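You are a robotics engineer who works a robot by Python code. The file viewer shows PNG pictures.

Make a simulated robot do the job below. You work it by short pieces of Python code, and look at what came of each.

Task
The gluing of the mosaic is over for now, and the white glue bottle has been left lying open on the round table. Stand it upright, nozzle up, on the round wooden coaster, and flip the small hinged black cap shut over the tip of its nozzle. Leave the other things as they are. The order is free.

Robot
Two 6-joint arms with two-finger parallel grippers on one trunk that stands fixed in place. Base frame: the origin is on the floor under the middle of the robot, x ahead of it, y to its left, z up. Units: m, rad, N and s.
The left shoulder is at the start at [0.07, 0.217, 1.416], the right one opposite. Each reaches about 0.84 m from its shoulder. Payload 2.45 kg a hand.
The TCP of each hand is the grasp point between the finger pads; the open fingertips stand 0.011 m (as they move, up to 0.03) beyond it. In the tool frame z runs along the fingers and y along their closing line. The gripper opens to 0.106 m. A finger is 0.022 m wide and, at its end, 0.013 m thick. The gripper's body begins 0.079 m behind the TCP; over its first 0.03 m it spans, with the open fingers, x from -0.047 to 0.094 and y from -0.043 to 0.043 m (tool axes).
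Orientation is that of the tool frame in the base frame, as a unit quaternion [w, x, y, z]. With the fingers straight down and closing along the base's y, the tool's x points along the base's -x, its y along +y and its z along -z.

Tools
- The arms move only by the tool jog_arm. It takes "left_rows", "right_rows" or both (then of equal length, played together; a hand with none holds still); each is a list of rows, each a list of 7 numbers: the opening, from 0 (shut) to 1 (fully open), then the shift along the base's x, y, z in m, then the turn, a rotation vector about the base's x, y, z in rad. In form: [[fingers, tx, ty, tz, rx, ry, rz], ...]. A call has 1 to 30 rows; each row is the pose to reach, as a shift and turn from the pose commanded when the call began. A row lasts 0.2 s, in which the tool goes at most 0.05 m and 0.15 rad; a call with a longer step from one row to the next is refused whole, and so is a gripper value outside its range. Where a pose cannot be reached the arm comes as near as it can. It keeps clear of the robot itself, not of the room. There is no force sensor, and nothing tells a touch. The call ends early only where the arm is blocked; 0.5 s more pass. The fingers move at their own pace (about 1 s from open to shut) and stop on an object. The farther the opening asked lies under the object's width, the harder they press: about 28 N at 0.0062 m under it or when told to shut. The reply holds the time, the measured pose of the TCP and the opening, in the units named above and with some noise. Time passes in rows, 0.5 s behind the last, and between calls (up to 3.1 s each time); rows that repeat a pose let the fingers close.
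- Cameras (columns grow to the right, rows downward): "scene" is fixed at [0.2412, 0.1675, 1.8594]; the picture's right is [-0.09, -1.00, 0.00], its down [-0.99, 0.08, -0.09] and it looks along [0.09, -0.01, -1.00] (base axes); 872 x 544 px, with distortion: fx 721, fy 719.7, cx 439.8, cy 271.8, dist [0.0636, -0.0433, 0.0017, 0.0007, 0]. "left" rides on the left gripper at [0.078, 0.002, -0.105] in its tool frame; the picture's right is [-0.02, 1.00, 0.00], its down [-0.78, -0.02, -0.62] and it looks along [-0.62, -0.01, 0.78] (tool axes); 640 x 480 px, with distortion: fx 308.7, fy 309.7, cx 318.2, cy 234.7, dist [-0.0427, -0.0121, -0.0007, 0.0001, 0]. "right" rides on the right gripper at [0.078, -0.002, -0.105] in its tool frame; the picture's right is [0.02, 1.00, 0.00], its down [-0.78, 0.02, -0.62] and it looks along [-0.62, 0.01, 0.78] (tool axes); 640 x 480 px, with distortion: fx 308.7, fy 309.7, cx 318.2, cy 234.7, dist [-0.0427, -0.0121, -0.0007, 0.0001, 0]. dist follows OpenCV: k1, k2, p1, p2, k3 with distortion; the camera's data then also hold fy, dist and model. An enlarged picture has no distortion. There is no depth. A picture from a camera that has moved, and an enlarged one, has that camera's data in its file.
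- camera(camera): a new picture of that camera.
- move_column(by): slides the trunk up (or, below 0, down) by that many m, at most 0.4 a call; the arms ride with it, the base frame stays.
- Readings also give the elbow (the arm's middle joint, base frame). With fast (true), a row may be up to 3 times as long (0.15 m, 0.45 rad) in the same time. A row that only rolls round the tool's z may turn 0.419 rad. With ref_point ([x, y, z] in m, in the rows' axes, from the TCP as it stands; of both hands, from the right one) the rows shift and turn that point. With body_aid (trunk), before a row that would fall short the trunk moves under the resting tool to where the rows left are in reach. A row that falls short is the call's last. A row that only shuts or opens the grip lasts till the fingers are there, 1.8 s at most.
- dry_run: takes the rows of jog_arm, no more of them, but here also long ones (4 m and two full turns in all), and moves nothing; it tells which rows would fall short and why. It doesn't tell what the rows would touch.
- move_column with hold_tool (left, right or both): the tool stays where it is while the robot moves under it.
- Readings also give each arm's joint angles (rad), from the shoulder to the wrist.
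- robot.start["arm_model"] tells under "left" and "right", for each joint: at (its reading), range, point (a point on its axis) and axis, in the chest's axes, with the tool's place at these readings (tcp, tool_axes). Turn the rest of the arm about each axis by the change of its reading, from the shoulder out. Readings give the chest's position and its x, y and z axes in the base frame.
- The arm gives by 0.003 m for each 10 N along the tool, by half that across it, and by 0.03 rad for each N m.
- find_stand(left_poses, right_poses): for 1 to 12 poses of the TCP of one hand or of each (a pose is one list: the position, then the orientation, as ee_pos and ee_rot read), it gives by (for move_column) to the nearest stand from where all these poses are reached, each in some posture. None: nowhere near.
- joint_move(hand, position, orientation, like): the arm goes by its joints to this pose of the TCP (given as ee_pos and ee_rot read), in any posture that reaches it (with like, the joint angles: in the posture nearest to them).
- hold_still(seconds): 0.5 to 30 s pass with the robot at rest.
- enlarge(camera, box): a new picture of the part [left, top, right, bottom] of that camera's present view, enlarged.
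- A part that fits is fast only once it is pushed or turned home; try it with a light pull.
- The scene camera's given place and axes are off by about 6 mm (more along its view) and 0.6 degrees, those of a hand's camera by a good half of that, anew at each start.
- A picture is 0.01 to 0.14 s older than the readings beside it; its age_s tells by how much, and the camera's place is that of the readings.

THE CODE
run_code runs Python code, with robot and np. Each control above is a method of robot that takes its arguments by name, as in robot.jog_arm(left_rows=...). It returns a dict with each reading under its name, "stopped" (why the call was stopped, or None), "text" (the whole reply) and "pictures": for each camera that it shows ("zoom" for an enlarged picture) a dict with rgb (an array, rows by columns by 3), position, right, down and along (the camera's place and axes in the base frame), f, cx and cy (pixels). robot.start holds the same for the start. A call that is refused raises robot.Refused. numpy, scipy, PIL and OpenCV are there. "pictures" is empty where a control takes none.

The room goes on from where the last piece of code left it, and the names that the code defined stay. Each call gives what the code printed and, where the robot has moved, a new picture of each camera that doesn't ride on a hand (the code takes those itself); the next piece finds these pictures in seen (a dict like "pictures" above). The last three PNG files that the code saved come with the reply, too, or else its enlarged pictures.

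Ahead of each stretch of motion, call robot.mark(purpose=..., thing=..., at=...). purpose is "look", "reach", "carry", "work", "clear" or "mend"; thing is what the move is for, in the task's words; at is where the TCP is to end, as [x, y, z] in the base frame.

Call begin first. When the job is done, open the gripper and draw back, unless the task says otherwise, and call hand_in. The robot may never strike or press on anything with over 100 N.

Request:
begin()

```text
The code runs in /workdir/runs/start0.
time: 0.0
left_ee_pos: [0.4057, 0.4431, 1.0974]
left_ee_rot: [0.0, 0.0, 1.0, -0.001]
left_opening: 0.1061
left_joint angles: [-0.209, 1.445, 0.0, 1.88, 1.386, -1.408, 0.311]
left_elbow: [0.09, 0.5135, 1.3725]
right_ee_pos: [0.5329, -0.2152, 1.0264]
right_ee_rot: [0.0, 0.0, 1.0, -0.002]
right_opening: 0.1062
right_joint angles: [0.417, 0.0, 0.0, 1.525, 0.0, -1.941, 0.0]
right_elbow: [0.2175, -0.2173, 1.1529]
trunk travel left (down, up): [-0.888, 0.052]
chest position: [0.0045, 0.0015, 1.4141]
chest axes: [[1.0, 0.0, -0.0026], [0.0, 1.0, -0.0012], [0.0026, 0.0012, 1.0]]
at 0 s; pictures: scene
```

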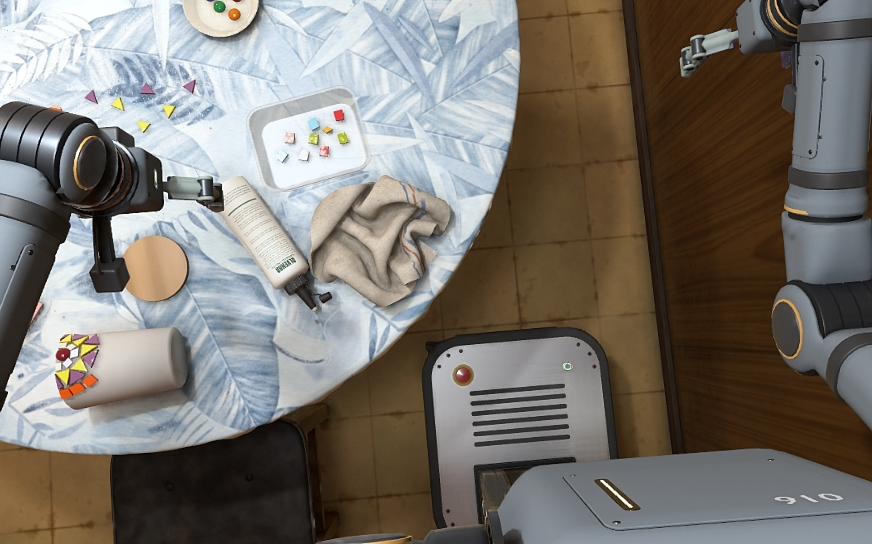

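```python
import json
print(robot.start.keys())
print(robot.start['arm_model'])
sc=robot.start['pictures']['scene']
print({k:v for k,v in sc.items() if k!='rgb'})
from PIL import Image
r=robot.enlarge(camera='scene',box=[200,160,360,330]); Image.fromarray(r['pictures']['zoom']['rgb']).save('z1.png')
print({k:v for k,v in r['pictures']['zoom'].items() if k!='rgb'}, r['pictures']['zoom']['rgb'].shape)
r2=robot.enlarge(camera='scene',box=[270,255,350,325]); Image.fromarray(r2['pictures']['zoom']['rgb']).save('z2.png')
l=robot.camera(camera='left'); Image.fromarray(l['pictures']['left']['rgb']).save('l.png')
print(l['text'])
print({k:v for k,v in l['pictures']['left'].items() if k!='rgb'})
```

```text
dict_keys(['stopped', 'text', 'time', 'left_ee_pos', 'left_ee_rot', 'left_opening', 'left_joint angles', 'left_elbow', 'right_ee_pos', 'right_ee_rot', 'right_opening', 'right_joint angles', 'right_elbow', 'trunk travel left (down, up)', 'chest position', 'chest axes', 'pictures', 'arm_model'])
{'left': {'at': [-0.20961, 1.44496, 0.0, 1.87955, 1.38666, -1.40813, 0.30997], 'range': [[-1.15192, 2.96706], [-0.40143, 2.56563], [0.0, 0.0], [0.03491, 2.51327], [-2.86234, 2.86234], [-2.00713, 0.95993], [-3.00197, 3.00197]], 'point': [[0.0663, 0.1459, 0.0008], [0.0663, 0.215, 0.0009], [0.064, 0.3035, -0.01], [0.0876, 0.5103, -0.0414], [0.1926, 0.5071, -0.0631], [0.3988, 0.4411, -0.0979], [0.399, 0.4412, -0.1529]], 'axis': [[0.0, -1.0, -0.0012], [0.9786, 0.0003, -0.2056], [0.0, 0.0, 0.0], [-0.2039, -0.1243, -0.9711], [-0.9402, 0.3012, 0.1589], [-0.3055, -0.9522, -0.0025], [-0.0037, -0.0015, 1.0]], 'slides': [False, False, False, False, False, False, False], 'tcp': [0.3996, 0.4414, -0.3149], 'tool_axes': [[-1.0, 0.0005, -0.0037], [0.0005, 1.0, 0.0015], [0.0037, 0.0015, -1.0]]}, 'right':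 {'at': [0.41713, 0.00035, 0.0, 1.52524, 0.00035, -1.94046, 0.0], 'range': [[-1.15192, 2.96706], [-0.40143, 2.56563], [0.0, 0.0], [0.03491, 2.51327], [-2.86234, 2.86234], [-2.00713, 0.95993], [-3.00197, 3.00197]], 'point': [[0.0663, -0.1494, 0.0004], [0.0663, -0.2184, 0.0004], [0.1027, -0.2183, -0.0812], [0.2146, -0.2182, -0.2594], [0.3214, -0.2182, -0.2492], [0.5255, -0.2183, -0.1691], [0.5257, -0.2182, -0.2241]], 'axis': [[0.0, -1.0, -0.0012], [-0.9132, 0.0005, -0.4075], [0.0, 0.0, 0.0], [-0.0001, -1.0, -0.001], [0.9309, -0.0005, 0.3654], [0.0, -1.0, -0.0013], [0.0043, 0.0013, -1.0]], 'slides': [False, False, False, False, False, False, False], 'tcp': [0.5264, -0.218, -0.3861], 'tool_axes': [[-1.0, -0.0001, -0.0043], [-0.0001, 1.0, 0.0013], [0.0043, 0.0013, -1.0]]}}
{'position': array([0.2412, 0.1675, 1.8594]), 'right': array([-0.085 , -0.9964,  0.    ]), 'down': array([-0.9924,  0.0847, -0.0895]), 'along': array([ 0.0892, -0.0076, -0.996 ]), 'f': 721.0, 'cx': 439.8, 'cy': 271.8, 'fy': 719.7, 'dist': array([ 0.0636, -0.0433,  0.0017,  0.0007,  0.    ]), 'model': 'radial', 'age_s': 0.053}
{'position': array([0.2412, 0.1675, 1.8594]), 'right': array([-0.085 , -0.9964,  0.    ]), 'down': array([-0.9924,  0.0847, -0.0895]), 'along': array([ 0.0892, -0.0076, -0.996 ]), 'f': 2310.2, 'cx': 945.6, 'cy': 358.4, 'age_s': 0.053} (545, 872, 3)
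taken
{'position': array([0.329 , 0.4447, 1.2031]), 'right': array([ 0.0232,  0.9998, -0.001 ]), 'down': array([ 0.7846, -0.0176,  0.6198]), 'along': array([ 0.6197, -0.0152, -0.7847]), 'f': 308.7, 'cx': 318.2, 'cy': 234.7, 'fy': 309.7, 'dist': array([-0.0427, -0.0121, -0.0007,  0.0001,  0.    ]), 'model': 'radial', 'age_s': 0.023}
at 0 s; pictures: z1.png, z2.png, l.png
```

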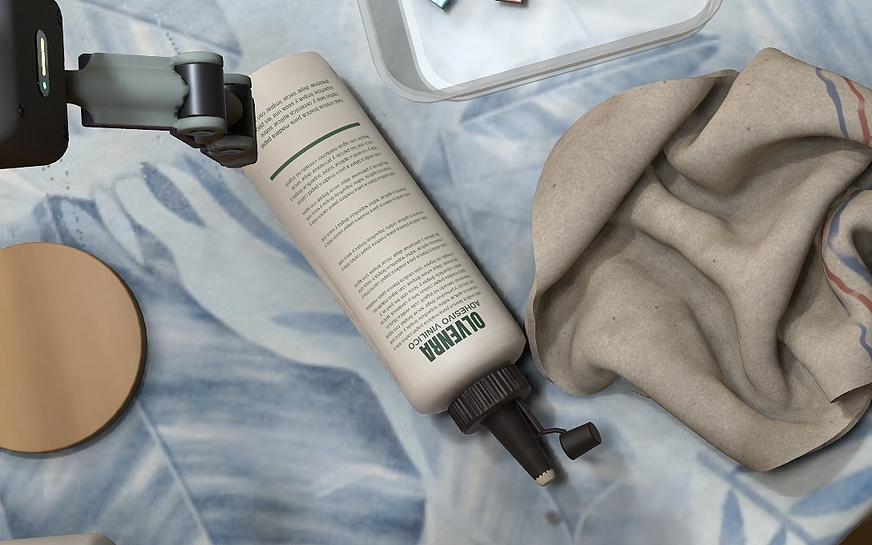

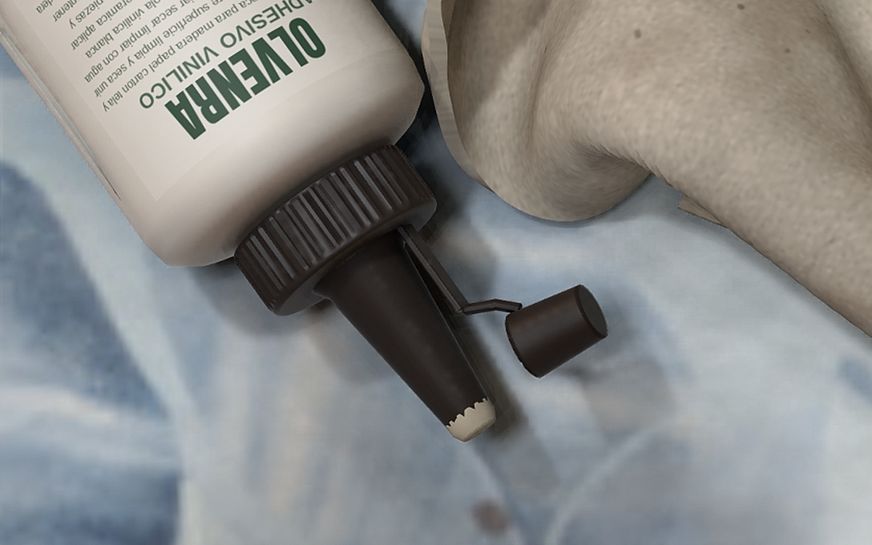

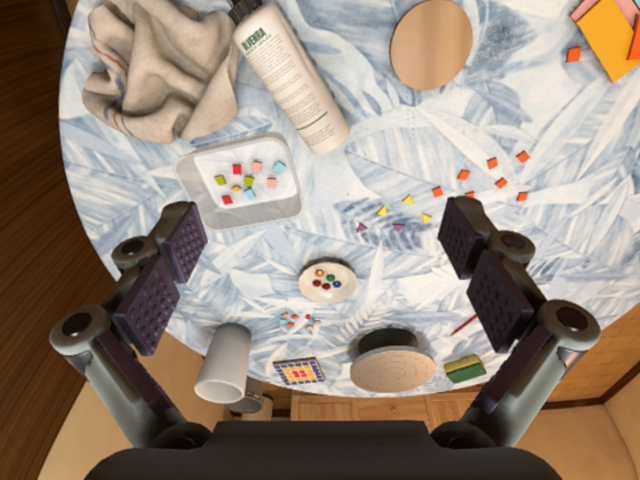

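```python
import cv2
from scipy.spatial.transform import Rotation as Rot
def ray(p,u,v):
    f=p['f']; fy=p.get('fy',f)
    if 'dist' in p and p['dist'] is not None:
        K=np.array([[f,0,p['cx']],[0,fy,p['cy']],[0,0,1]])
        xy=cv2.undistortPoints(np.array([[[u,v]]],float),K,np.array(p['dist'],float))[0,0]
    else: xy=np.array([(u-p['cx'])/f,(v-p['cy'])/fy])
    d=np.array(p['right'])*xy[0]+np.array(p['down'])*xy[1]+np.array(p['along'])
    return np.array(p['position'],float),d/np.linalg.norm(d)
def onz(p,u,v,z):
    o,d=ray(p,u,v); return o+d*(z-o[2])/d[2]
def tri(*obs):
    A=np.zeros((3,3));b=np.zeros(3);rs=[]
    for p,u,v in obs:
        o,d=ray(p,u,v);M=np.eye(3)-np.outer(d,d);A+=M;b+=M@o;rs.append((o,M))
    X=np.linalg.solve(A,b)
    return X,[round(float(np.linalg.norm(M@(X-o))),4) for o,M in rs]
def proj(p,X):
    d=np.array(X,float)-p['position']; x=d@p['right'];y=d@p['down'];z=d@p['along']
    a,b=x/z,y/z
    if 'dist' in p and p['dist'] is not None:
        k1,k2,p1,p2,k3=p['dist'];r2=a*a+b*b;s=1+k1*r2+k2*r2*r2+k3*r2**3
        a,b=a*s+2*p1*a*b+p2*(r2+2*a*a),b*s+p1*(r2+2*b*b)+2*p2*a*b
    return np.array([p['f']*a+p['cx'],p.get('fy',p['f'])*b+p['cy']])
def zoom(cam,box,name):
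    p=robot.enlarge(camera=cam,box=box)['pictures']['zoom']; Image.fromarray(p['rgb']).save(name); return p
Z1=r['pictures']['zoom'];Z2=r2['pictures']['zoom'];L0=l['pictures']['left']
LA=zoom('left',[200,0,400,170],'a.png')
LB=zoom('left',[350,0,510,120],'b.png')
SA=zoom('scene',[110,220,240,320],'c.png')
```

```text
at 0 s; pictures: a.png, b.png, c.png
```

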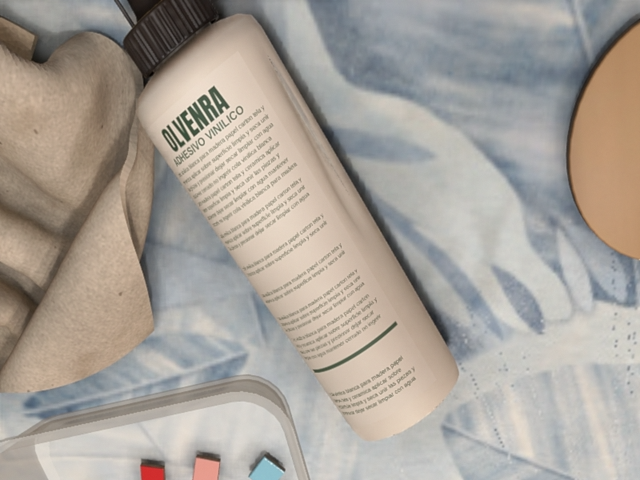

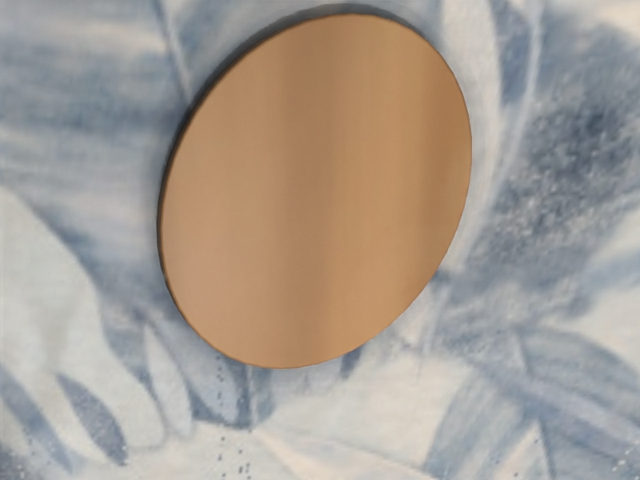

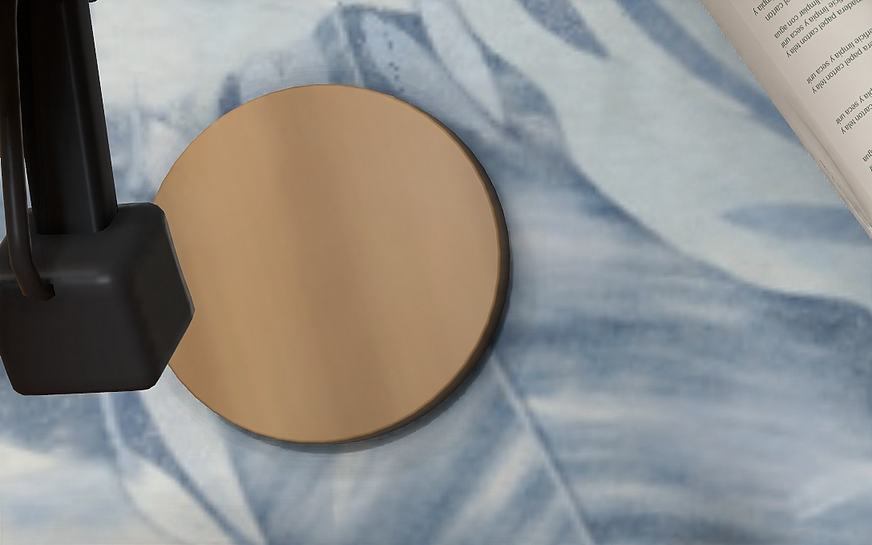

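```python
LC=zoom('left',[170,120,330,240],'a.png')
SC=zoom('scene',[240,80,380,200],'b.png')
R0=robot.camera(camera='right')['pictures']['right']; Image.fromarray(R0['rgb']).save('c.png')
```

```text
at 0 s; pictures: a.png, b.png, c.png
```

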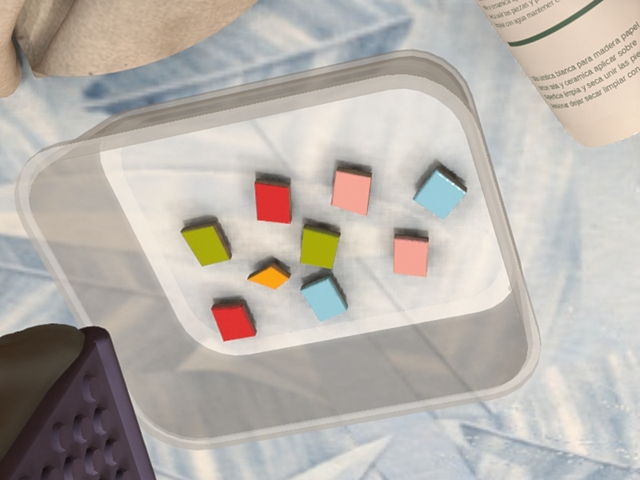

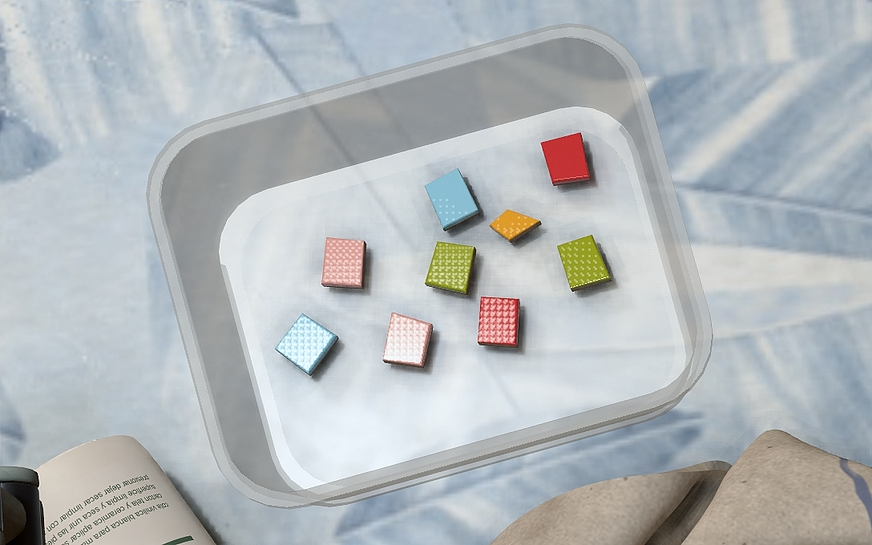

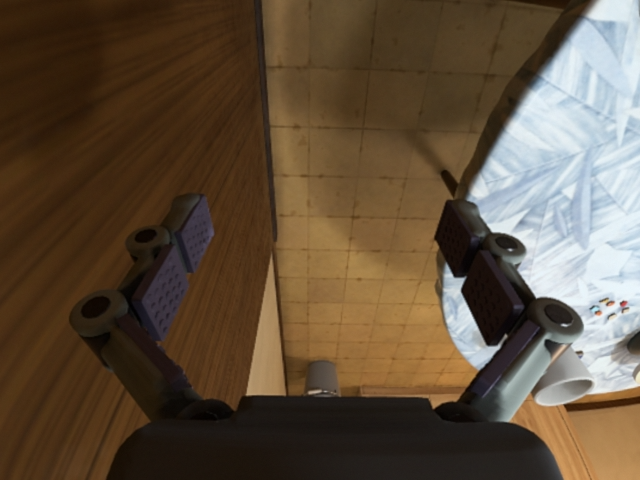

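```python
pairs=[((273,201),(499,321)),((351,192),(408,339)),((440,194),(306,344)),((206,245),(583,262)),((319,248),(450,266)),((411,256),(343,262)),((323,299),(451,198)),((233,323),(565,157))]
for a,b in pairs: print(tri((LC,*a),(SC,*b)))
print('stripe left end', tri((LA,397,323),(Z1,272,179)))
print('OLVENRA A', tri((LA,219,87),(Z1,430,362)), tri((LA,229,108),(Z1,420,347)))
# coaster
def fitc(p,pts,z):
    P=np.array([onz(p,u,v,z)[:2] for u,v in pts]);A=np.c_[2*P,np.ones(len(P))];s=np.linalg.lstsq(A,(P**2).sum(1),rcond=None)[0]
    rr=np.sqrt(s[2]+s[0]**2+s[1]**2);return s[:2],rr,np.std(np.linalg.norm(P-s[:2],axis=1))
for z in [0.74,0.75,0.76,0.77,0.78,0.8]:
    print(z,fitc(LB,[(352,14),(471,160),(280,368),(161,230),(430,285),(200,103),(190,325),(440,55)],z),fitc(SA,[(325,84),(500,265),(320,442),(200,133),(450,135),(450,388),(200,400)],z))
```

```text
(array([0.53607404, 0.31833648, 0.78158004]), [0.001, 0.001])
(array([0.53215669, 0.34885188, 0.78326381]), [0.0009, 0.0009])
(array([0.53288698, 0.38253097, 0.78500433]), [0.001, 0.001])
(array([0.55385964, 0.28884315, 0.78179267]), [0.0009, 0.0009])
(array([0.55570891, 0.33302353, 0.7830556 ]), [0.0012, 0.0012])
(array([0.55999283, 0.36847789, 0.78324396]), [0.0013, 0.0013])
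(array([0.57886176, 0.33094753, 0.78279313]), [0.0014, 0.0014])
(array([0.59016174, 0.2920126 , 0.78129434]), [0.0013, 0.0013])
stripe left end (array([0.43824614, 0.45280524, 0.83781769]), [0.0003, 0.0003])
OLVENRA A (array([0.35187947, 0.3880639 , 0.83655152]), [0.0012, 0.0012]) (array([0.3583239 , 0.39134619, 0.84002965]), [0.001, 0.001])
0.74 (array([0.38567441, 0.59208843]), np.float64(0.05401605710505297), np.float64(0.0004959445302789452)) (array([0.38474641, 0.5994114 ]), np.float64(0.05149146346751166), np.float64(0.0003674218658558741))
0.75 (array([0.38445061, 0.58890579]), np.float64(0.0528496555264495), np.float64(0.00048523529835760456)) (array([0.38346406, 0.59555298]), np.float64(0.05103147183388791), np.float64(0.000364139555101416))
0.76 (array([0.3832268 , 0.58572314]), np.float64(0.051683253947847146), np.float64(0.00047452606643620085)) (array([0.38218171, 0.59169456]), np.float64(0.050571480200264876), np.float64(0.00036085724434694943))
0.77 (array([0.382003  , 0.58254049]), np.float64(0.05051685236924436), np.float64(0.0004638168345148539)) (array([0.38089936, 0.58783614]), np.float64(0.050111488566650327), np.float64(0.0003575749335924635))
0.78 (array([0.38077919, 0.57935784]), np.float64(0.04935045079064278), np.float64(0.00045310760259344385)) (array([0.37961701, 0.58397772]), np.float64(0.04965149693302997), np.float64(0.000354292622837981))
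0.8 (array([0.37833158, 0.57299255]), np.float64(0.047017647633436535), np.float64(0.0004316891387506861)) (array([0.3770523 , 0.57626089]), np.float64(0.0487315136657871), np.float64(0.00034772800132901204))
at 0 s; pictures: none, as the robot has not moved
```

```python
S0=robot.start['pictures']['scene']
zc=0.806
for nm,p,pts in [('Z1',Z1,[(250,70),(320,53),(262,200),(375,125),(400,385),(510,315),(418,413),(527,345)]),('Z2',Z2,[(235,255),(393,145),(278,316),(437,208),(478,436),(463,310),(520,305),(507,318),(537,377),(580,286),(607,335),(400,228)])]:
    for q in pts: print(nm,q,onz(p,*q,zc).round(4))
for q in [(138,110),(262,20),(350,425),(458,375),(240,272),(360,190)]: print('LA',q,onz(LA,*q,zc).round(4))
print('vase',[onz(S0,*q,0.825).round(3) for q in [(175,327),(185,388),(60,337),(70,409)]])
print('tray',[onz(S0,*q,0.825).round(3) for q in [(247,115),(275,191),(370,165),(348,87)]])
print('cloth',[onz(S0,*q,0.80).round(3) for q in [(311,260),(315,205),(385,177),(385,305)]])
# tile scale
for z in [0.76,0.77,0.78,0.79]:
    A=np.array([onz(LC,*a,z) for a,b in pairs]);B=np.array([onz(SC,*b,z) for a,b in pairs])
    print(z,np.linalg.norm(A-A.mean(0)),np.linalg.norm(B-B.mean(0)),(A-B).mean(0))
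SV=zoom('scene',[0,300,340,544],'a.png')
ST=zoom('scene',[285,275,345,315],'b.png')
SB=zoom('scene',[205,165,285,225],'c.png')
```

```text
Z1 (250, 70) [0.4965 0.469  0.806 ]
Z1 (320, 53) [0.5017 0.4362 0.806 ]
Z1 (262, 200) [0.4353 0.467  0.806 ]
Z1 (375, 125) [0.4658 0.4129 0.806 ]
Z1 (400, 385) [0.3446 0.4091 0.806 ]
Z1 (510, 315) [0.3724 0.3568 0.806 ]
Z1 (418, 413) [0.3311 0.4018 0.806 ]
Z1 (527, 345) [0.358 0.35  0.806]
Z2 (235, 255) [0.3315 0.388  0.806 ]
Z2 (393, 145) [0.3497 0.357  0.806 ]
Z2 (278, 316) [0.3194 0.3807 0.806 ]
Z2 (437, 208) [0.3371 0.3495 0.806 ]
Z2 (478, 436) [0.2937 0.3448 0.806 ]
Z2 (463, 310) [0.3175 0.346  0.806 ]
Z2 (520, 305) [0.3176 0.3352 0.806 ]
Z2 (507, 318) [0.3153 0.3378 0.806 ]
Z2 (537, 377) [0.3038 0.333  0.806 ]
Z2 (580, 286) [0.3202 0.3237 0.806 ]
Z2 (607, 335) [0.3105 0.3193 0.806 ]
Z2 (400, 228) [0.334  0.3567 0.806 ]
LA (138, 110) [0.362  0.3495 0.806 ]
LA (262, 20) [0.3344 0.4025 0.806 ]
LA (350, 425) [0.4965 0.4296 0.806 ]
LA (458, 375) [0.4724 0.4827 0.806 ]
LA (240, 272) [0.4237 0.3832 0.806 ]
LA (360, 190) [0.3925 0.4379 0.806 ]
vase [array([0.288, 0.541, 0.825]), array([0.201, 0.531, 0.825]), array([0.288, 0.701, 0.825]), array([0.186, 0.691, 0.825])]
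tray [array([0.588, 0.421, 0.825]), array([0.472, 0.388, 0.825]), array([0.499, 0.248, 0.825]), array([0.617, 0.271, 0.825])]
cloth [array([0.37 , 0.347, 0.8  ]), array([0.451, 0.336, 0.8  ]), array([0.485, 0.229, 0.8  ]), array([0.294, 0.244, 0.8  ])]
0.76 0.10917538988820007 0.1075730835286835 [ 3.38608023e-03 -1.05630349e-02 -2.77555756e-17]
0.77 0.1067114903195203 0.10659461269433125 [ 9.60844199e-04 -6.35234423e-03  2.77555756e-17]
0.78 0.10424759075084056 0.10561614185997902 [-1.46439184e-03 -2.14165360e-03 -2.77555756e-17]
0.79 0.10178369118216073 0.10463767102562678 [-3.88962787e-03  2.06903703e-03  2.77555756e-17]
at 0 s; pictures: a.png, b.png, c.png
```

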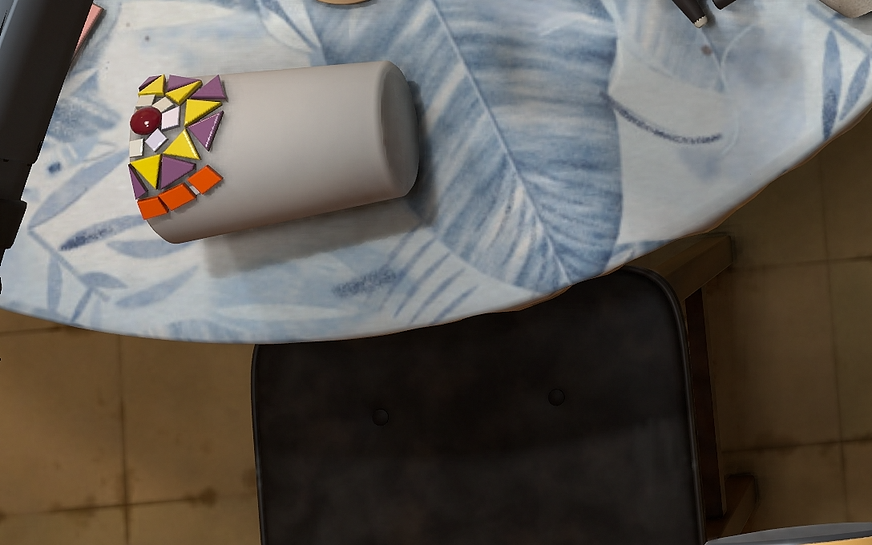

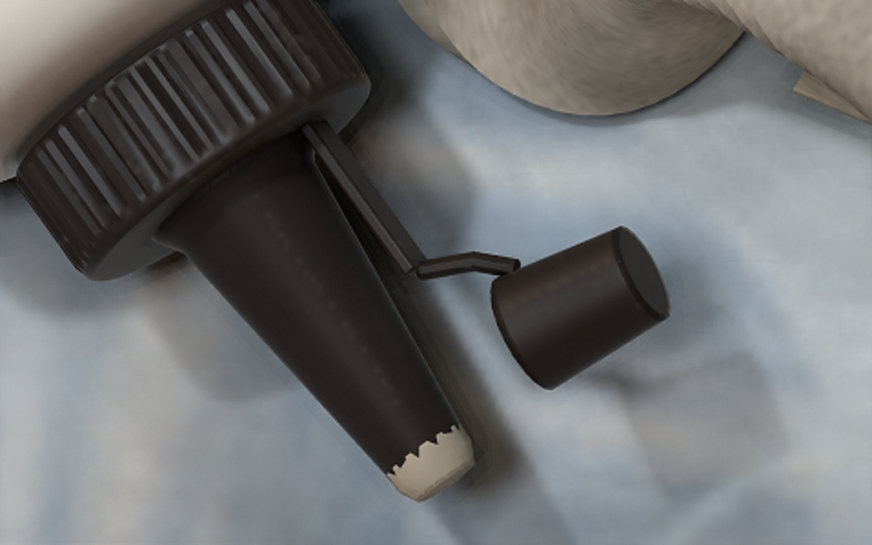

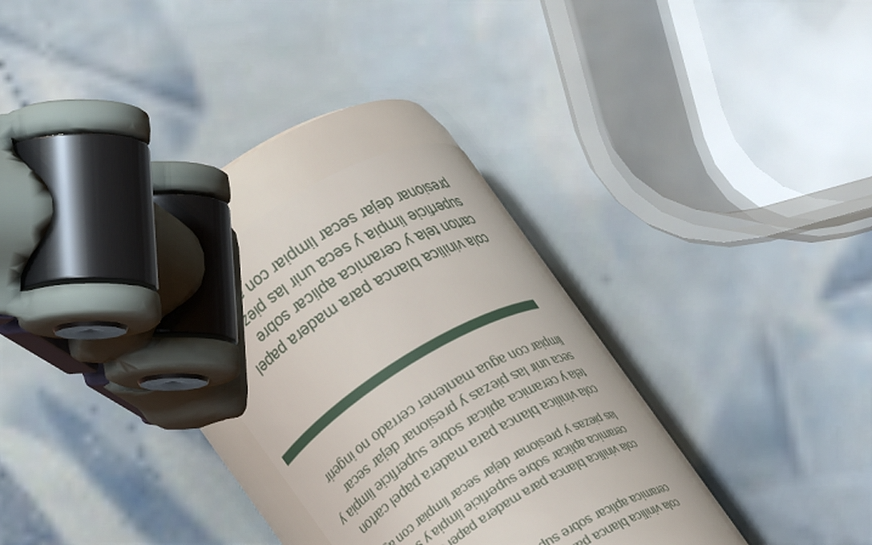

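```python
from scipy.optimize import least_squares
AM=robot.start['arm_model']['left']
CH=np.array(robot.start['chest position']);CA=np.array(robot.start['chest axes'])
def fk(q,dz=0,full=False):
    R=np.eye(3);t=np.zeros(3);pts=[]
    for i in range(7):
        p=np.array(AM['point'][i]);ax=np.array(AM['axis'][i]);pts.append(R@p+t)
        if np.linalg.norm(ax)<.5: continue
        Ri=Rot.from_rotvec(ax/np.linalg.norm(ax)*(q[i]-AM['at'][i])).as_matrix()
        t=t+R@(p-Ri@p);R=R@Ri
    P=R@np.array(AM['tcp'])+t;M=R@np.array(AM['tool_axes']).T
    W=CA.T
    P=W@P+CH+[0,0,dz];M=W@M
    if full: return P,M,[W@x+CH+[0,0,dz] for x in pts]
    return P,M
print(fk(robot.start['left_joint angles']))
lo=np.array([x[0] for x in AM['range']]);hi=np.array([x[1] for x in AM['range']]);idx=[0,1,3,4,5,6]
def ik(P,M,q0,dz=0):
    def f(x):
        q=np.zeros(7);q[idx]=x;p,m=fk(q,dz)
        return np.r_[p-P,0.2*Rot.from_matrix(m@M.T).as_rotvec()]
    s=least_squares(f,np.clip(np.array(q0)[idx],lo[idx]+1e-4,hi[idx]-1e-4),bounds=(lo[idx],hi[idx]))
    q=np.zeros(7);q[idx]=s.x;return q,np.linalg.norm(s.fun)
ez=np.array([0,0,1.]);D=np.deg2rad
def hv(d): return np.array([np.cos(D(d)),np.sin(D(d)),0])
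def Mpick(ang,phi):
    a=hv(ang);z=-np.cos(D(phi))*ez-np.sin(D(phi))*a;x=np.cos(D(phi))*a-np.sin(D(phi))*ez
    return np.c_[x,np.cross(z,x),z]
def Mup(h,phi):
    a=hv(h);z=np.cos(D(phi))*a-np.sin(D(phi))*ez;x=np.cos(D(phi))*ez+np.sin(D(phi))*a
    return np.c_[x,np.cross(z,x),z]
def allik(P,M,dz=0,n=25):
    out=[];rng=np.random.default_rng(0)
    for k in range(n):
        q,e=ik(P,M,lo+(hi-lo)*rng.random(7),dz)
        if e<1e-3 and not any(np.abs(q-o).max()<.02 for o in out): out.append(q)
    return out
q0=np.array(robot.start['left_joint angles'])
for phi in [0,15]:
    print('pick',phi,[q.round(2) for q in allik(np.array([0.405,0.41,0.803]),Mpick(211,phi))])
for h in [30,50,70,90,110]:
  for z in [0.88,1.0]:
    for q in allik(np.array([0.38,0.582,z]),Mup(h,15)):
        pts=fk(q,0,True)[2];print(h,z,q.round(2),'elbow',pts[3].round(2),'wrist',pts[5].round(2))
```

```text
(array([0.40353173, 0.44249624, 1.09786729]), array([[-1.00000817e+00,  2.45259140e-05,  2.08960617e-03],
       [ 1.75787973e-05,  1.00000163e+00,  8.26012812e-04],
       [-2.09033920e-03,  8.24206589e-04, -1.00000955e+00]]))
pick 0 [array([ 0.05,  0.44,  0.  ,  1.15,  0.46, -1.25,  0.36])]
pick 15 [array([-0.14,  0.43,  0.  ,  1.36,  0.32, -1.01,  0.51])]
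30 0.88 [-0.4   0.59  0.    1.1   1.12  0.52  2.9 ] elbow [0.   0.38 1.17] wrist [0.2  0.48 0.94]
30 0.88 [-0.4   0.59  0.    1.1  -2.03 -0.52 -0.24] elbow [0.   0.38 1.17] wrist [0.2  0.48 0.94]
30 1.0 [-0.85  1.08  0.    1.67  1.99  0.76  2.49] elbow [-0.02  0.48  1.3 ] wrist [0.2  0.48 1.06]
30 1.0 [-0.85  1.08  0.    1.67 -1.16 -0.76 -0.65] elbow [-0.02  0.48  1.3 ] wrist [0.2  0.48 1.06]
50 0.88 [-0.32  0.47  0.    1.18  1.72  0.7   2.31] elbow [0.02 0.35 1.15] wrist [0.25 0.42 0.94]
50 0.88 [-0.32  0.47  0.    1.18 -1.42 -0.7  -0.83] elbow [0.02 0.35 1.15] wrist [0.25 0.42 0.94]
50 1.0 [-0.63  0.83  0.    1.73  2.29  0.96  2.03] elbow [-0.02  0.44  1.24] wrist [0.25 0.42 1.06]
50 1.0 [-0.63  0.83  0.    1.73 -0.85 -0.96 -1.11] elbow [-0.02  0.44  1.24] wrist [0.25 0.42 1.06]
70 0.88 [-0.14  0.37  0.    1.1  -1.2  -0.97 -1.04] elbow [0.06 0.32 1.14] wrist [0.31 0.39 0.94]
70 1.0 [-0.38  0.6   0.    1.66 -0.81 -1.22 -1.34] elbow [0.01 0.39 1.18] wrist [0.31 0.39 1.06]
90 0.88 [ 0.12  0.3   0.    0.84 -1.12 -1.23 -1.04] elbow [0.13 0.3  1.14] wrist [0.38 0.37 0.94]
90 1.0 [-0.11  0.45  0.    1.48 -0.86 -1.48 -1.39] elbow [0.07 0.35 1.15] wrist [0.38 0.37 1.06]
110 1.0 [ 0.17  0.38  0.    1.17 -0.89 -1.71 -1.32] elbow [0.15 0.33 1.15] wrist [0.45 0.39 1.06]
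at 0 s; pictures: none, as the robot has not moved
```

```python
def q2M(q): return Rot.from_quat([q[1],q[2],q[3],q[0]]).as_matrix()
def M2q(M):
    x=Rot.from_matrix(M).as_quat();return [x[3],x[0],x[1],x[2]]
cmdP=np.array(robot.start['left_ee_pos'],float);cmdM=q2M(robot.start['left_ee_rot']);cmdG=1.0
def rows_of(poses):
    return [[float(g),*map(float,P-cmdP),*map(float,Rot.from_matrix(M@cmdM.T).as_rotvec())] for P,M,g in poses]
def play(poses,**kw):
    global cmdP,cmdM,cmdG,last
    last=robot.jog_arm(left_rows=rows_of(poses),**kw)
    cmdP,cmdM,cmdG=np.array(poses[-1][0]),poses[-1][1],poses[-1][2]
    Pm=np.array(last['left_ee_pos']);Mm=q2M(last['left_ee_rot'])
    print('stopped',last['stopped'],'t',last['time'],'pos',Pm,'err',(Pm-cmdP).round(4),'rot err',Rot.from_matrix(Mm@cmdM.T).as_rotvec().round(4),'open',last['left_opening'],'q',last['left_joint angles'],'chest',last.get('chest position'))
    return last
def ease(n): 
    s=np.arange(1,n+1)/n;return 0.5-0.5*np.cos(np.pi*s)
def line(P,M,g,n,P0=None,M0=None,g0=None):
    P0=cmdP if P0 is None else P0;M0=cmdM if M0 is None else M0;g0=cmdG if g0 is None else g0
    rv=Rot.from_matrix(M@M0.T).as_rotvec()
    return [(P0+(np.array(P)-P0)*s,Rot.from_rotvec(rv*s).as_matrix()@M0,g0+(g-g0)*s) for s in ease(n)]
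def shot(name=None):
    rr=robot.camera(camera='left');p=rr['pictures']['left']
    if name: Image.fromarray(p['rgb']).save(name)
    return p
av=hv(211);Mg=Mpick(211,15)
G=np.array([0.4056,0.409,0.812]);PG=G-0.10*Mg[:,2]
robot.mark(purpose='reach',thing='white glue bottle',at=G.tolist())
play(line(PG,Mg,0.78,8))
L1=shot('a.png');L1P=np.array(last['left_ee_pos']);L1M=q2M(last['left_ee_rot'])
print({k:v for k,v in L1.items() if k!='rgb'})
```

```text
stopped None t 2.3 pos [0.3808 0.3966 0.9069] err [-0.0026  0.0009 -0.0017] rot err [ 0.0049 -0.001  -0.0017] open 0.0825 q [-0.36, 0.675, 0.0, 1.843, 0.445, -1.232, 0.756] chest [0.0035, 0.0024, 1.4158]
{'position': array([0.2921, 0.3442, 0.9877]), 'right': array([-0.4966,  0.868 ,  0.0091]), 'down': array([0.5189, 0.2884, 0.8047]), 'along': array([ 0.6959,  0.4043, -0.5936]), 'f': 308.7, 'cx': 318.2, 'cy': 234.7, 'fy': 309.7, 'dist': array([-0.0427, -0.0121, -0.0007,  0.0001,  0.    ]), 'model': 'radial', 'age_s': 0.033}
at 2 s; pictures: scene, a.png
```

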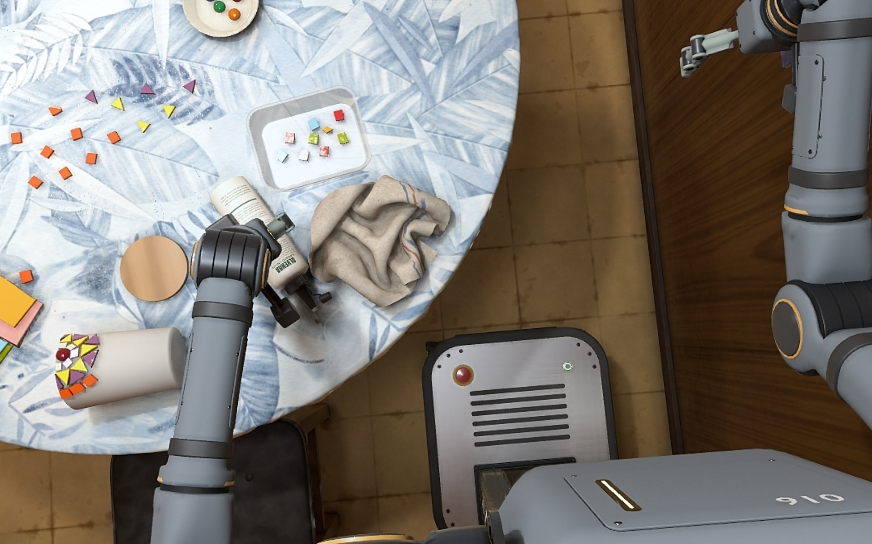

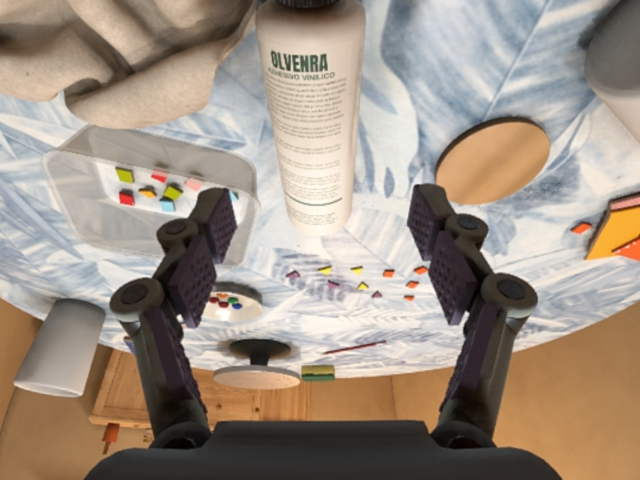

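```python
S1=seen['scene']
def projN(p,X):
    d=np.asarray(X,float)-p['position']; x=d@p['right'];y=d@p['down'];z=d@p['along']
    a,b=x/z,y/z
    if p.get('dist') is not None:
        k1,k2,p1,p2,k3=p['dist'];r2=a*a+b*b;s=1+k1*r2+k2*r2*r2+k3*r2**3
        a,b=a*s+2*p1*a*b+p2*(r2+2*a*a),b*s+p1*(r2+2*b*b)+2*p2*a*b
    return np.stack([p['f']*a+p['cx'],p.get('fy',p['f'])*b+p['cy']],-1)
X0,X1,Y0,Y1,RES=0.25,0.80,0.10,0.85,0.001
def ortho(p,z):
    xs=np.arange(X0,X1,RES);ys=np.arange(Y0,Y1,RES);gx,gy=np.meshgrid(xs,ys,indexing='ij')
    uv=projN(p,np.stack([gx,gy,np.full_like(gx,z)],-1)).astype(np.float32)
    return cv2.remap(p['rgb'],uv[...,0],uv[...,1],cv2.INTER_CUBIC)
zt=0.773
O=[ortho(p,zt) for p in (S1,L0,L1)]
Image.fromarray(np.vstack(O)).save('a.png')
LD=zoom('left',[220,0,420,250],'b.png')
LE=zoom('left',[420,100,570,215],'c.png')
```

```text
at 2 s; pictures: a.png, b.png, c.png
```

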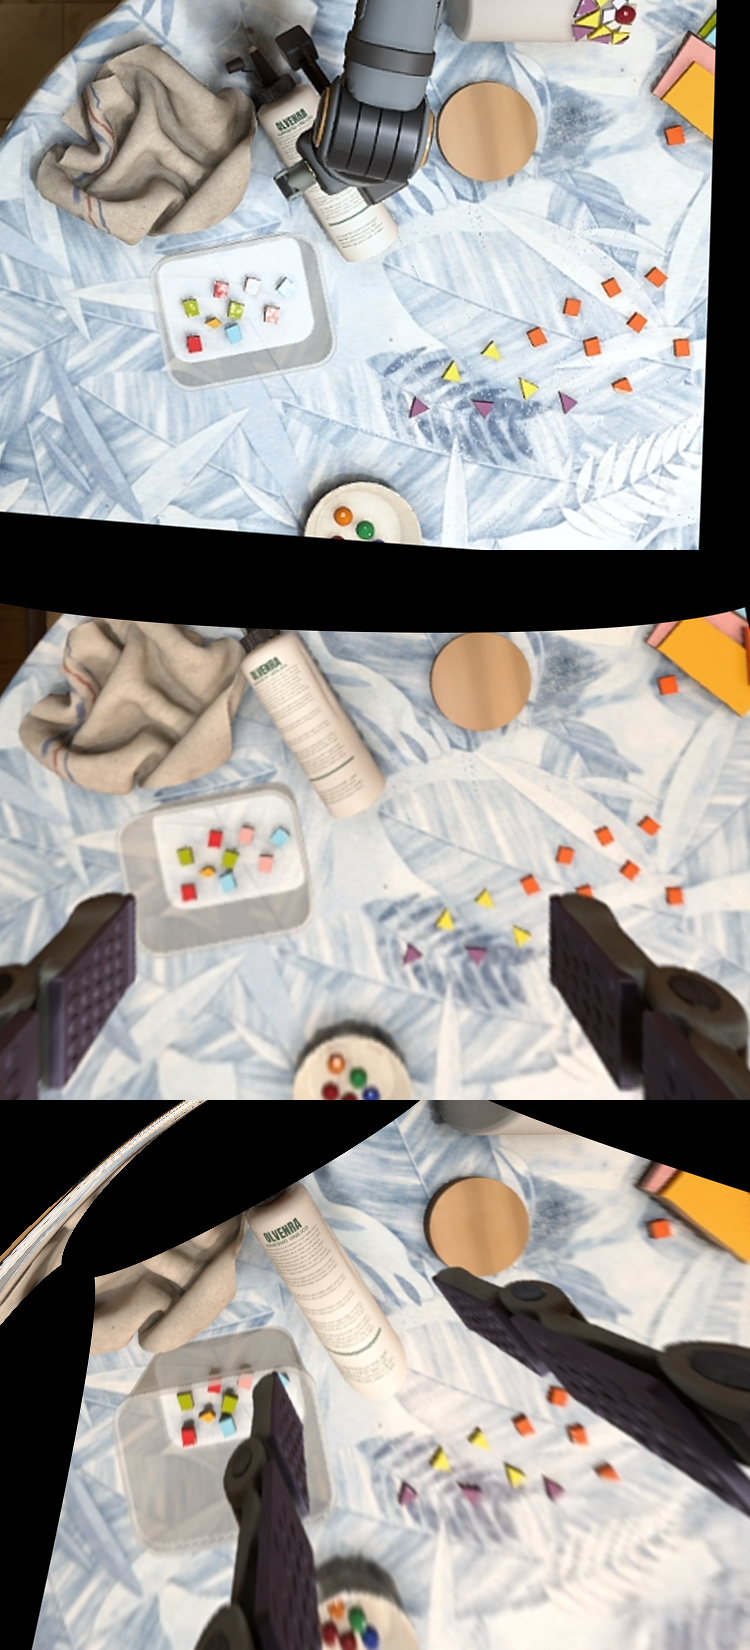

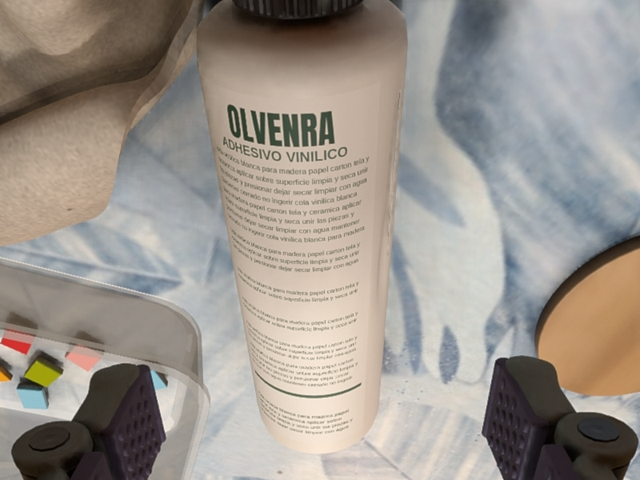

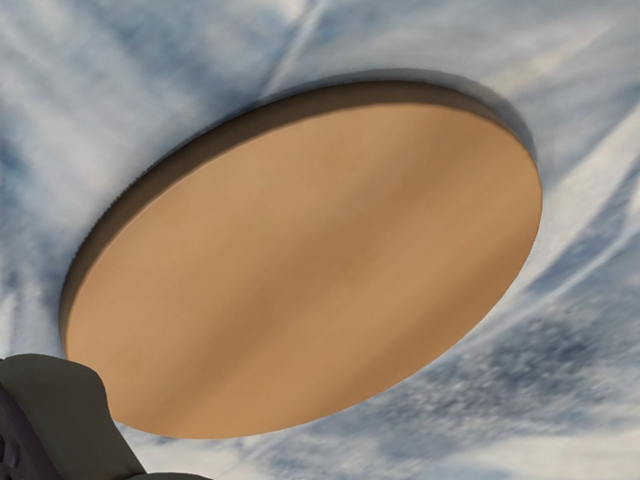

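```python
def hp(im):
    g=cv2.cvtColor(im,cv2.COLOR_RGB2GRAY).astype(np.float32)
    return cv2.GaussianBlur(g,(0,0),1.2)-cv2.GaussianBlur(g,(0,0),8)
def tablemask(im):
    f=im.astype(int);m=((f[...,2]>=f[...,0]-22)&(f.sum(-1)>230)).astype(np.uint8)
    return m
def match(pa,pb,z,step=14,h=16,sr=16,thr=0.8,excl=True):
    A,B=ortho(pa,z),ortho(pb,z);ha,hb=hp(A),hp(B);ma,mb=tablemask(A),tablemask(B);out=[]
    for i in range(h+sr,A.shape[0]-h-sr,step):
        for j in range(h+sr,A.shape[1]-h-sr,step):
            x,y=X0+i*RES,Y0+j*RES
            if excl and (0.46<x<0.70 and 0.19<y<0.46 or x>0.70 and 0.37<y<0.55): continue
            if ma[i-h:i+h+1,j-h:j+h+1].mean()<.995 or mb[i-h:i+h+1,j-h:j+h+1].mean()<.97: continue
            T=ha[i-h:i+h+1,j-h:j+h+1]
            gx,gy=np.gradient(T);ev=np.linalg.eigvalsh([[np.mean(gx*gx),np.mean(gx*gy)],[np.mean(gx*gy),np.mean(gy*gy)]])
            if ev[0]<0.5 or ev[0]/ev[1]<0.15: continue
            c=cv2.matchTemplate(hb[i-h-sr:i+h+sr+1,j-h-sr:j+h+sr+1],T,cv2.TM_CCOEFF_NORMED)
            a,b=np.unravel_index(c.argmax(),c.shape)
            if c[a,b]<thr or min(a,b)==0 or max(a,b)==2*sr: continue
            da=.5*(c[a-1,b]-c[a+1,b])/(c[a-1,b]-2*c[a,b]+c[a+1,b]);db=.5*(c[a,b-1]-c[a,b+1])/(c[a,b-1]-2*c[a,b]+c[a,b+1])
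            out.append((projN(pa,[x,y,z]),projN(pb,[x+(a-sr+da)*RES,y+(b-sr+db)*RES,z])))
    return out
def corr(p,e):
    # e: rot(3), pos(3) in camera axes
    C=np.c_[p['right'],p['down'],p['along']];U,_,Vt=np.linalg.svd(C);C=U@Vt
    C2=C@Rot.from_rotvec(e[:3]).as_matrix();q=dict(p);q['right'],q['down'],q['along']=C2.T;q['position']=p['position']+C@e[3:6];return q
def onzN(p,uv,z):
    uv=np.asarray(uv,float);f=p['f'];fy=p.get('fy',f)
    if p.get('dist') is not None:
        xy=cv2.undistortPoints(uv.reshape(-1,1,2),np.array([[f,0,p['cx']],[0,fy,p['cy']],[0,0,1]]),np.array(p['dist'],float)).reshape(-1,2)
    else: xy=(uv-[p['cx'],p['cy']])/[f,fy]
    d=xy[:,:1]*p['right']+xy[:,1:]*p['down']+p['along']
    return p['position']+d*((z-p['position'][2])/d[:,2:])
sets=[(S1,'s',L0,'l'),(S1,'s',L1,'l'),(L0,'l',L1,'l')]
MS=[match(a,b,zt) for a,_,b,_ in sets];print([len(m) for m in MS])
def res(x):
    e={'s':x[0:6],'l':x[6:12]};z=x[12];out=[]
    for (a,ka,b,kb),m in zip(sets,MS):
        if not m: continue
        A=onzN(corr(a,e[ka]),[u for u,v in m],z);pb=corr(b,e[kb])
        out.append(((projN(pb,A)-np.array([v for u,v in m]))/1.0).ravel())
    out.append(x[:12]/np.r_[[.008]*3,.005,.005,.01,[.005]*3,[.003]*3])
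    return np.concatenate(out)
s=least_squares(res,np.r_[np.zeros(12),zt],loss='soft_l1',x_scale=0.01)
print(s.x.round(4),np.median(np.abs(s.fun)),np.sqrt(np.diag(np.linalg.inv(s.jac.T@s.jac))).round(4))
ES,EL,ZT=s.x[:6],s.x[6:12],s.x[12]
cLB,cSA,cLE=corr(LB,EL),corr(SA,ES),corr(LE,EL)
for z in ZT+np.array([0,0.004,0.006,0.008]):
    print(round(z,4),fitc(cLB,[(352,14),(471,160),(280,368),(161,230),(430,285),(200,103),(190,325),(440,55)],z)[:2],fitc(cSA,[(325,84),(500,265),(320,442),(200,133),(450,135),(450,388),(200,400)],z)[:2],fitc(cLE,[(400,103),(541,200),(210,438),(68,330),(200,166),(420,370),(500,127),(300,118)],z)[:2])
```

```text
[283, 48, 122]
[-8.800e-03 -6.000e-04  3.700e-03  1.440e-02 -3.700e-03 -3.900e-03
  1.500e-03 -6.600e-03  1.100e-03 -1.000e-03 -5.700e-03 -1.000e-04
  7.559e-01] 0.10773809253680611 [0.003  0.0035 0.0036 0.0042 0.0037 0.004  0.0017 0.003  0.0026 0.0019
 0.0026 0.0024 0.0034]
0.7559 (array([0.37862783, 0.58247333]), np.float64(0.05162945134134229)) (array([0.37718892, 0.58137886]), np.float64(0.05090924131719595)) (array([0.38037471, 0.58921144]), np.float64(0.05244659508016553))
0.7599 (array([0.37813946, 0.58122311]), np.float64(0.05116407464543085)) (array([0.37670552, 0.57983131]), np.float64(0.050725399076522355)) (array([0.37877679, 0.58485397]), np.float64(0.051523570461467896))
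0.7619 (array([0.37789528, 0.58059799]), np.float64(0.05093138629747826)) (array([0.37646383, 0.57905754]), np.float64(0.050633477956188055)) (array([0.37797783, 0.58267523]), np.float64(0.051062058152128116))
0.7639 (array([0.37765109, 0.57997288]), np.float64(0.05069869794952358)) (array([0.37622213, 0.57828376]), np.float64(0.050541556835848114)) (array([0.37717886, 0.5804965 ]), np.float64(0.05060054584277887))
at 2 s; pictures: none, as the robot has not moved
```

```python
cZ1,cZ2,cLA,cLD,cST,cSB=corr(Z1,ES),corr(Z2,ES),corr(LA,EL),corr(LD,EL),corr(ST,ES),corr(SB,ES)
sil=[(cZ1,[(262,200),(330,289),(400,385),(375,125),(440,214),(510,315)]),(cLA,[(160,153),(240,272),(320,388),(300,85),(360,190),(440,335)]),(cLD,[(206,110),(232,270),(254,390),(406,60),(392,250),(381,380)])]
def rs(x):
    c=np.array([x[0],0.41,x[1]]);a=hv(x[2]);out=[]
    for p,pts in sil:
        for u,v in pts:
            o,d=ray(p,u,v);n=np.cross(d,a);n/=np.linalg.norm(n);out.append(abs(n@(o-c))-x[3])
    return np.array(out)
sb=least_squares(rs,[0.405,0.79,211,0.029],x_scale=[.01,.01,1,.01]);print(sb.x,(sb.fun*1000).round(1))
print('stripe',tri((cLA,397,323),(cZ1,272,179),(cLD,361,384)))
print('A',tri((cLA,229,108),(cZ1,420,347),(cLD,334,141)))
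cc=np.array([sb.x[0],0.41,sb.x[1]]);av=hv(sb.x[2]);cv_=np.cross(ez,av)
def bc(X): return np.array([(X-cc)@av,(X-cc)@cv_,X[2]-cc[2]]).round(4)
print(cv_)
for q in [(235,255),(393,145),(278,316),(437,208),(478,436),(463,310),(520,305),(507,318),(537,377),(580,286),(607,335),(400,228)]: print(q,bc(onz(cZ2,*q,cc[2])))
# base end: top rim point
print('base rim top',bc(onz(cLA,405,417,cc[2]+0.028)),bc(onz(cLD,322,453,cc[2]+0.028)),bc(onz(cSB,320,117,cc[2]+0.028)))
print('cloth',[bc(onz(cLD,*q,cc[2]+.0)) for q in [(125,135),(112,200),(165,95)]])
print('tray',[bc(onz(cLD,*q,cc[2]+.02)) for q in [(190,320),(205,380)]])
```

```text
[4.12664363e-01 7.84572600e-01 2.11135010e+02 3.14429071e-02] [ 0.5 -1.2 -1.7 -0.3 -0.  -1.1 -0.1  0.7  0.8  1.2  1.1 -0.4 -0.2  0.4
 -0.2 -0.4  0.3  0.5]
stripe (array([0.43905979, 0.44903085, 0.81101831]), [0.0011, 0.0015, 0.0005])
A (array([0.3551426 , 0.38507527, 0.81486353]), [0.0005, 0.0009, 0.0006])
[ 0.51705645 -0.8559513   0.        ]
(235, 255) [ 0.0886 -0.0186 -0.    ]
(393, 145) [ 0.0892  0.0183 -0.    ]
(278, 316) [ 0.1031 -0.0187 -0.    ]
(437, 208) [ 0.1042  0.0181 -0.    ]
(478, 436) [ 0.1447 -0.001  -0.    ]
(463, 310) [ 0.1232  0.0107 -0.    ]
(520, 305) [ 0.1289  0.0201 -0.    ]
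(507, 318) [ 0.1295  0.0167 -0.    ]
(537, 377) [ 0.1421  0.0147 -0.    ]
(580, 286) [ 0.1328  0.0316 -0.    ]
(607, 335) [ 0.1435  0.0303 -0.    ]
(400, 228) [ 0.1031  0.0101 -0.    ]
base rim top [-0.0831 -0.0005  0.028 ] [-0.0912 -0.002   0.028 ] [-0.0843  0.0178  0.028 ]
cloth [array([0.0516, 0.0601, 0.    ]), array([0.0292, 0.0716, 0.    ]), array([0.0633, 0.0439, 0.    ])]
tray [array([-0.0107,  0.0488,  0.02  ]), array([-0.0451,  0.0492,  0.02  ])]
at 2 s; pictures: none, as the robot has not moved
```

```python
F1=zoom('left',[390,165,550,335],'a.png');F2=zoom('left',[100,170,260,340],'b.png')
def intool(p,P,M):
    q=dict(p);q['position']=M.T@(p['position']-P)
    for k in('right','down','along'):q[k]=M.T@p[k]
    return q
def ony(p,u,v,y):
    o,d=ray(p,u,v);return o+d*(y-o[1])/d[1]
for e in (EL,np.zeros(6)):
    T1=intool(corr(L1,e),L1P,L1M);print(T1['position'])
    print([ony(T1,*q,0.04125).round(4) for q in [(414,186),(407,224),(436,225),(424,260)]])
    print([ony(T1,*q,-0.04125).round(4) for q in [(228,189),(237,227),(211,229),(222,263)]])
```

```text
[ 8.27889187e-02 -4.56200688e-05 -1.01549415e-01]
[array([0.0123, 0.0412, 0.0221]), array([-0.009 ,  0.0412,  0.022 ]), array([ 0.0144,  0.0412, -0.0104]), array([-0.0056,  0.0412, -0.0078])]
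[array([ 0.0169, -0.0412,  0.0147]), array([-0.0037, -0.0412,  0.0149]), array([ 0.016 , -0.0412, -0.0126]), array([-0.0016, -0.0412, -0.0119])]
[ 0.07824516  0.00089191 -0.10497138]
[array([0.0109, 0.0412, 0.013 ]), array([-0.0093,  0.0412,  0.0125]), array([ 0.0127,  0.0412, -0.0178]), array([-0.0063,  0.0412, -0.0155])]
[array([ 0.009 , -0.0412,  0.0165]), array([-0.0128, -0.0412,  0.017 ]), array([ 0.0084, -0.0412, -0.0123]), array([-0.0102, -0.0412, -0.0114])]
at 2 s; pictures: a.png, b.png
```

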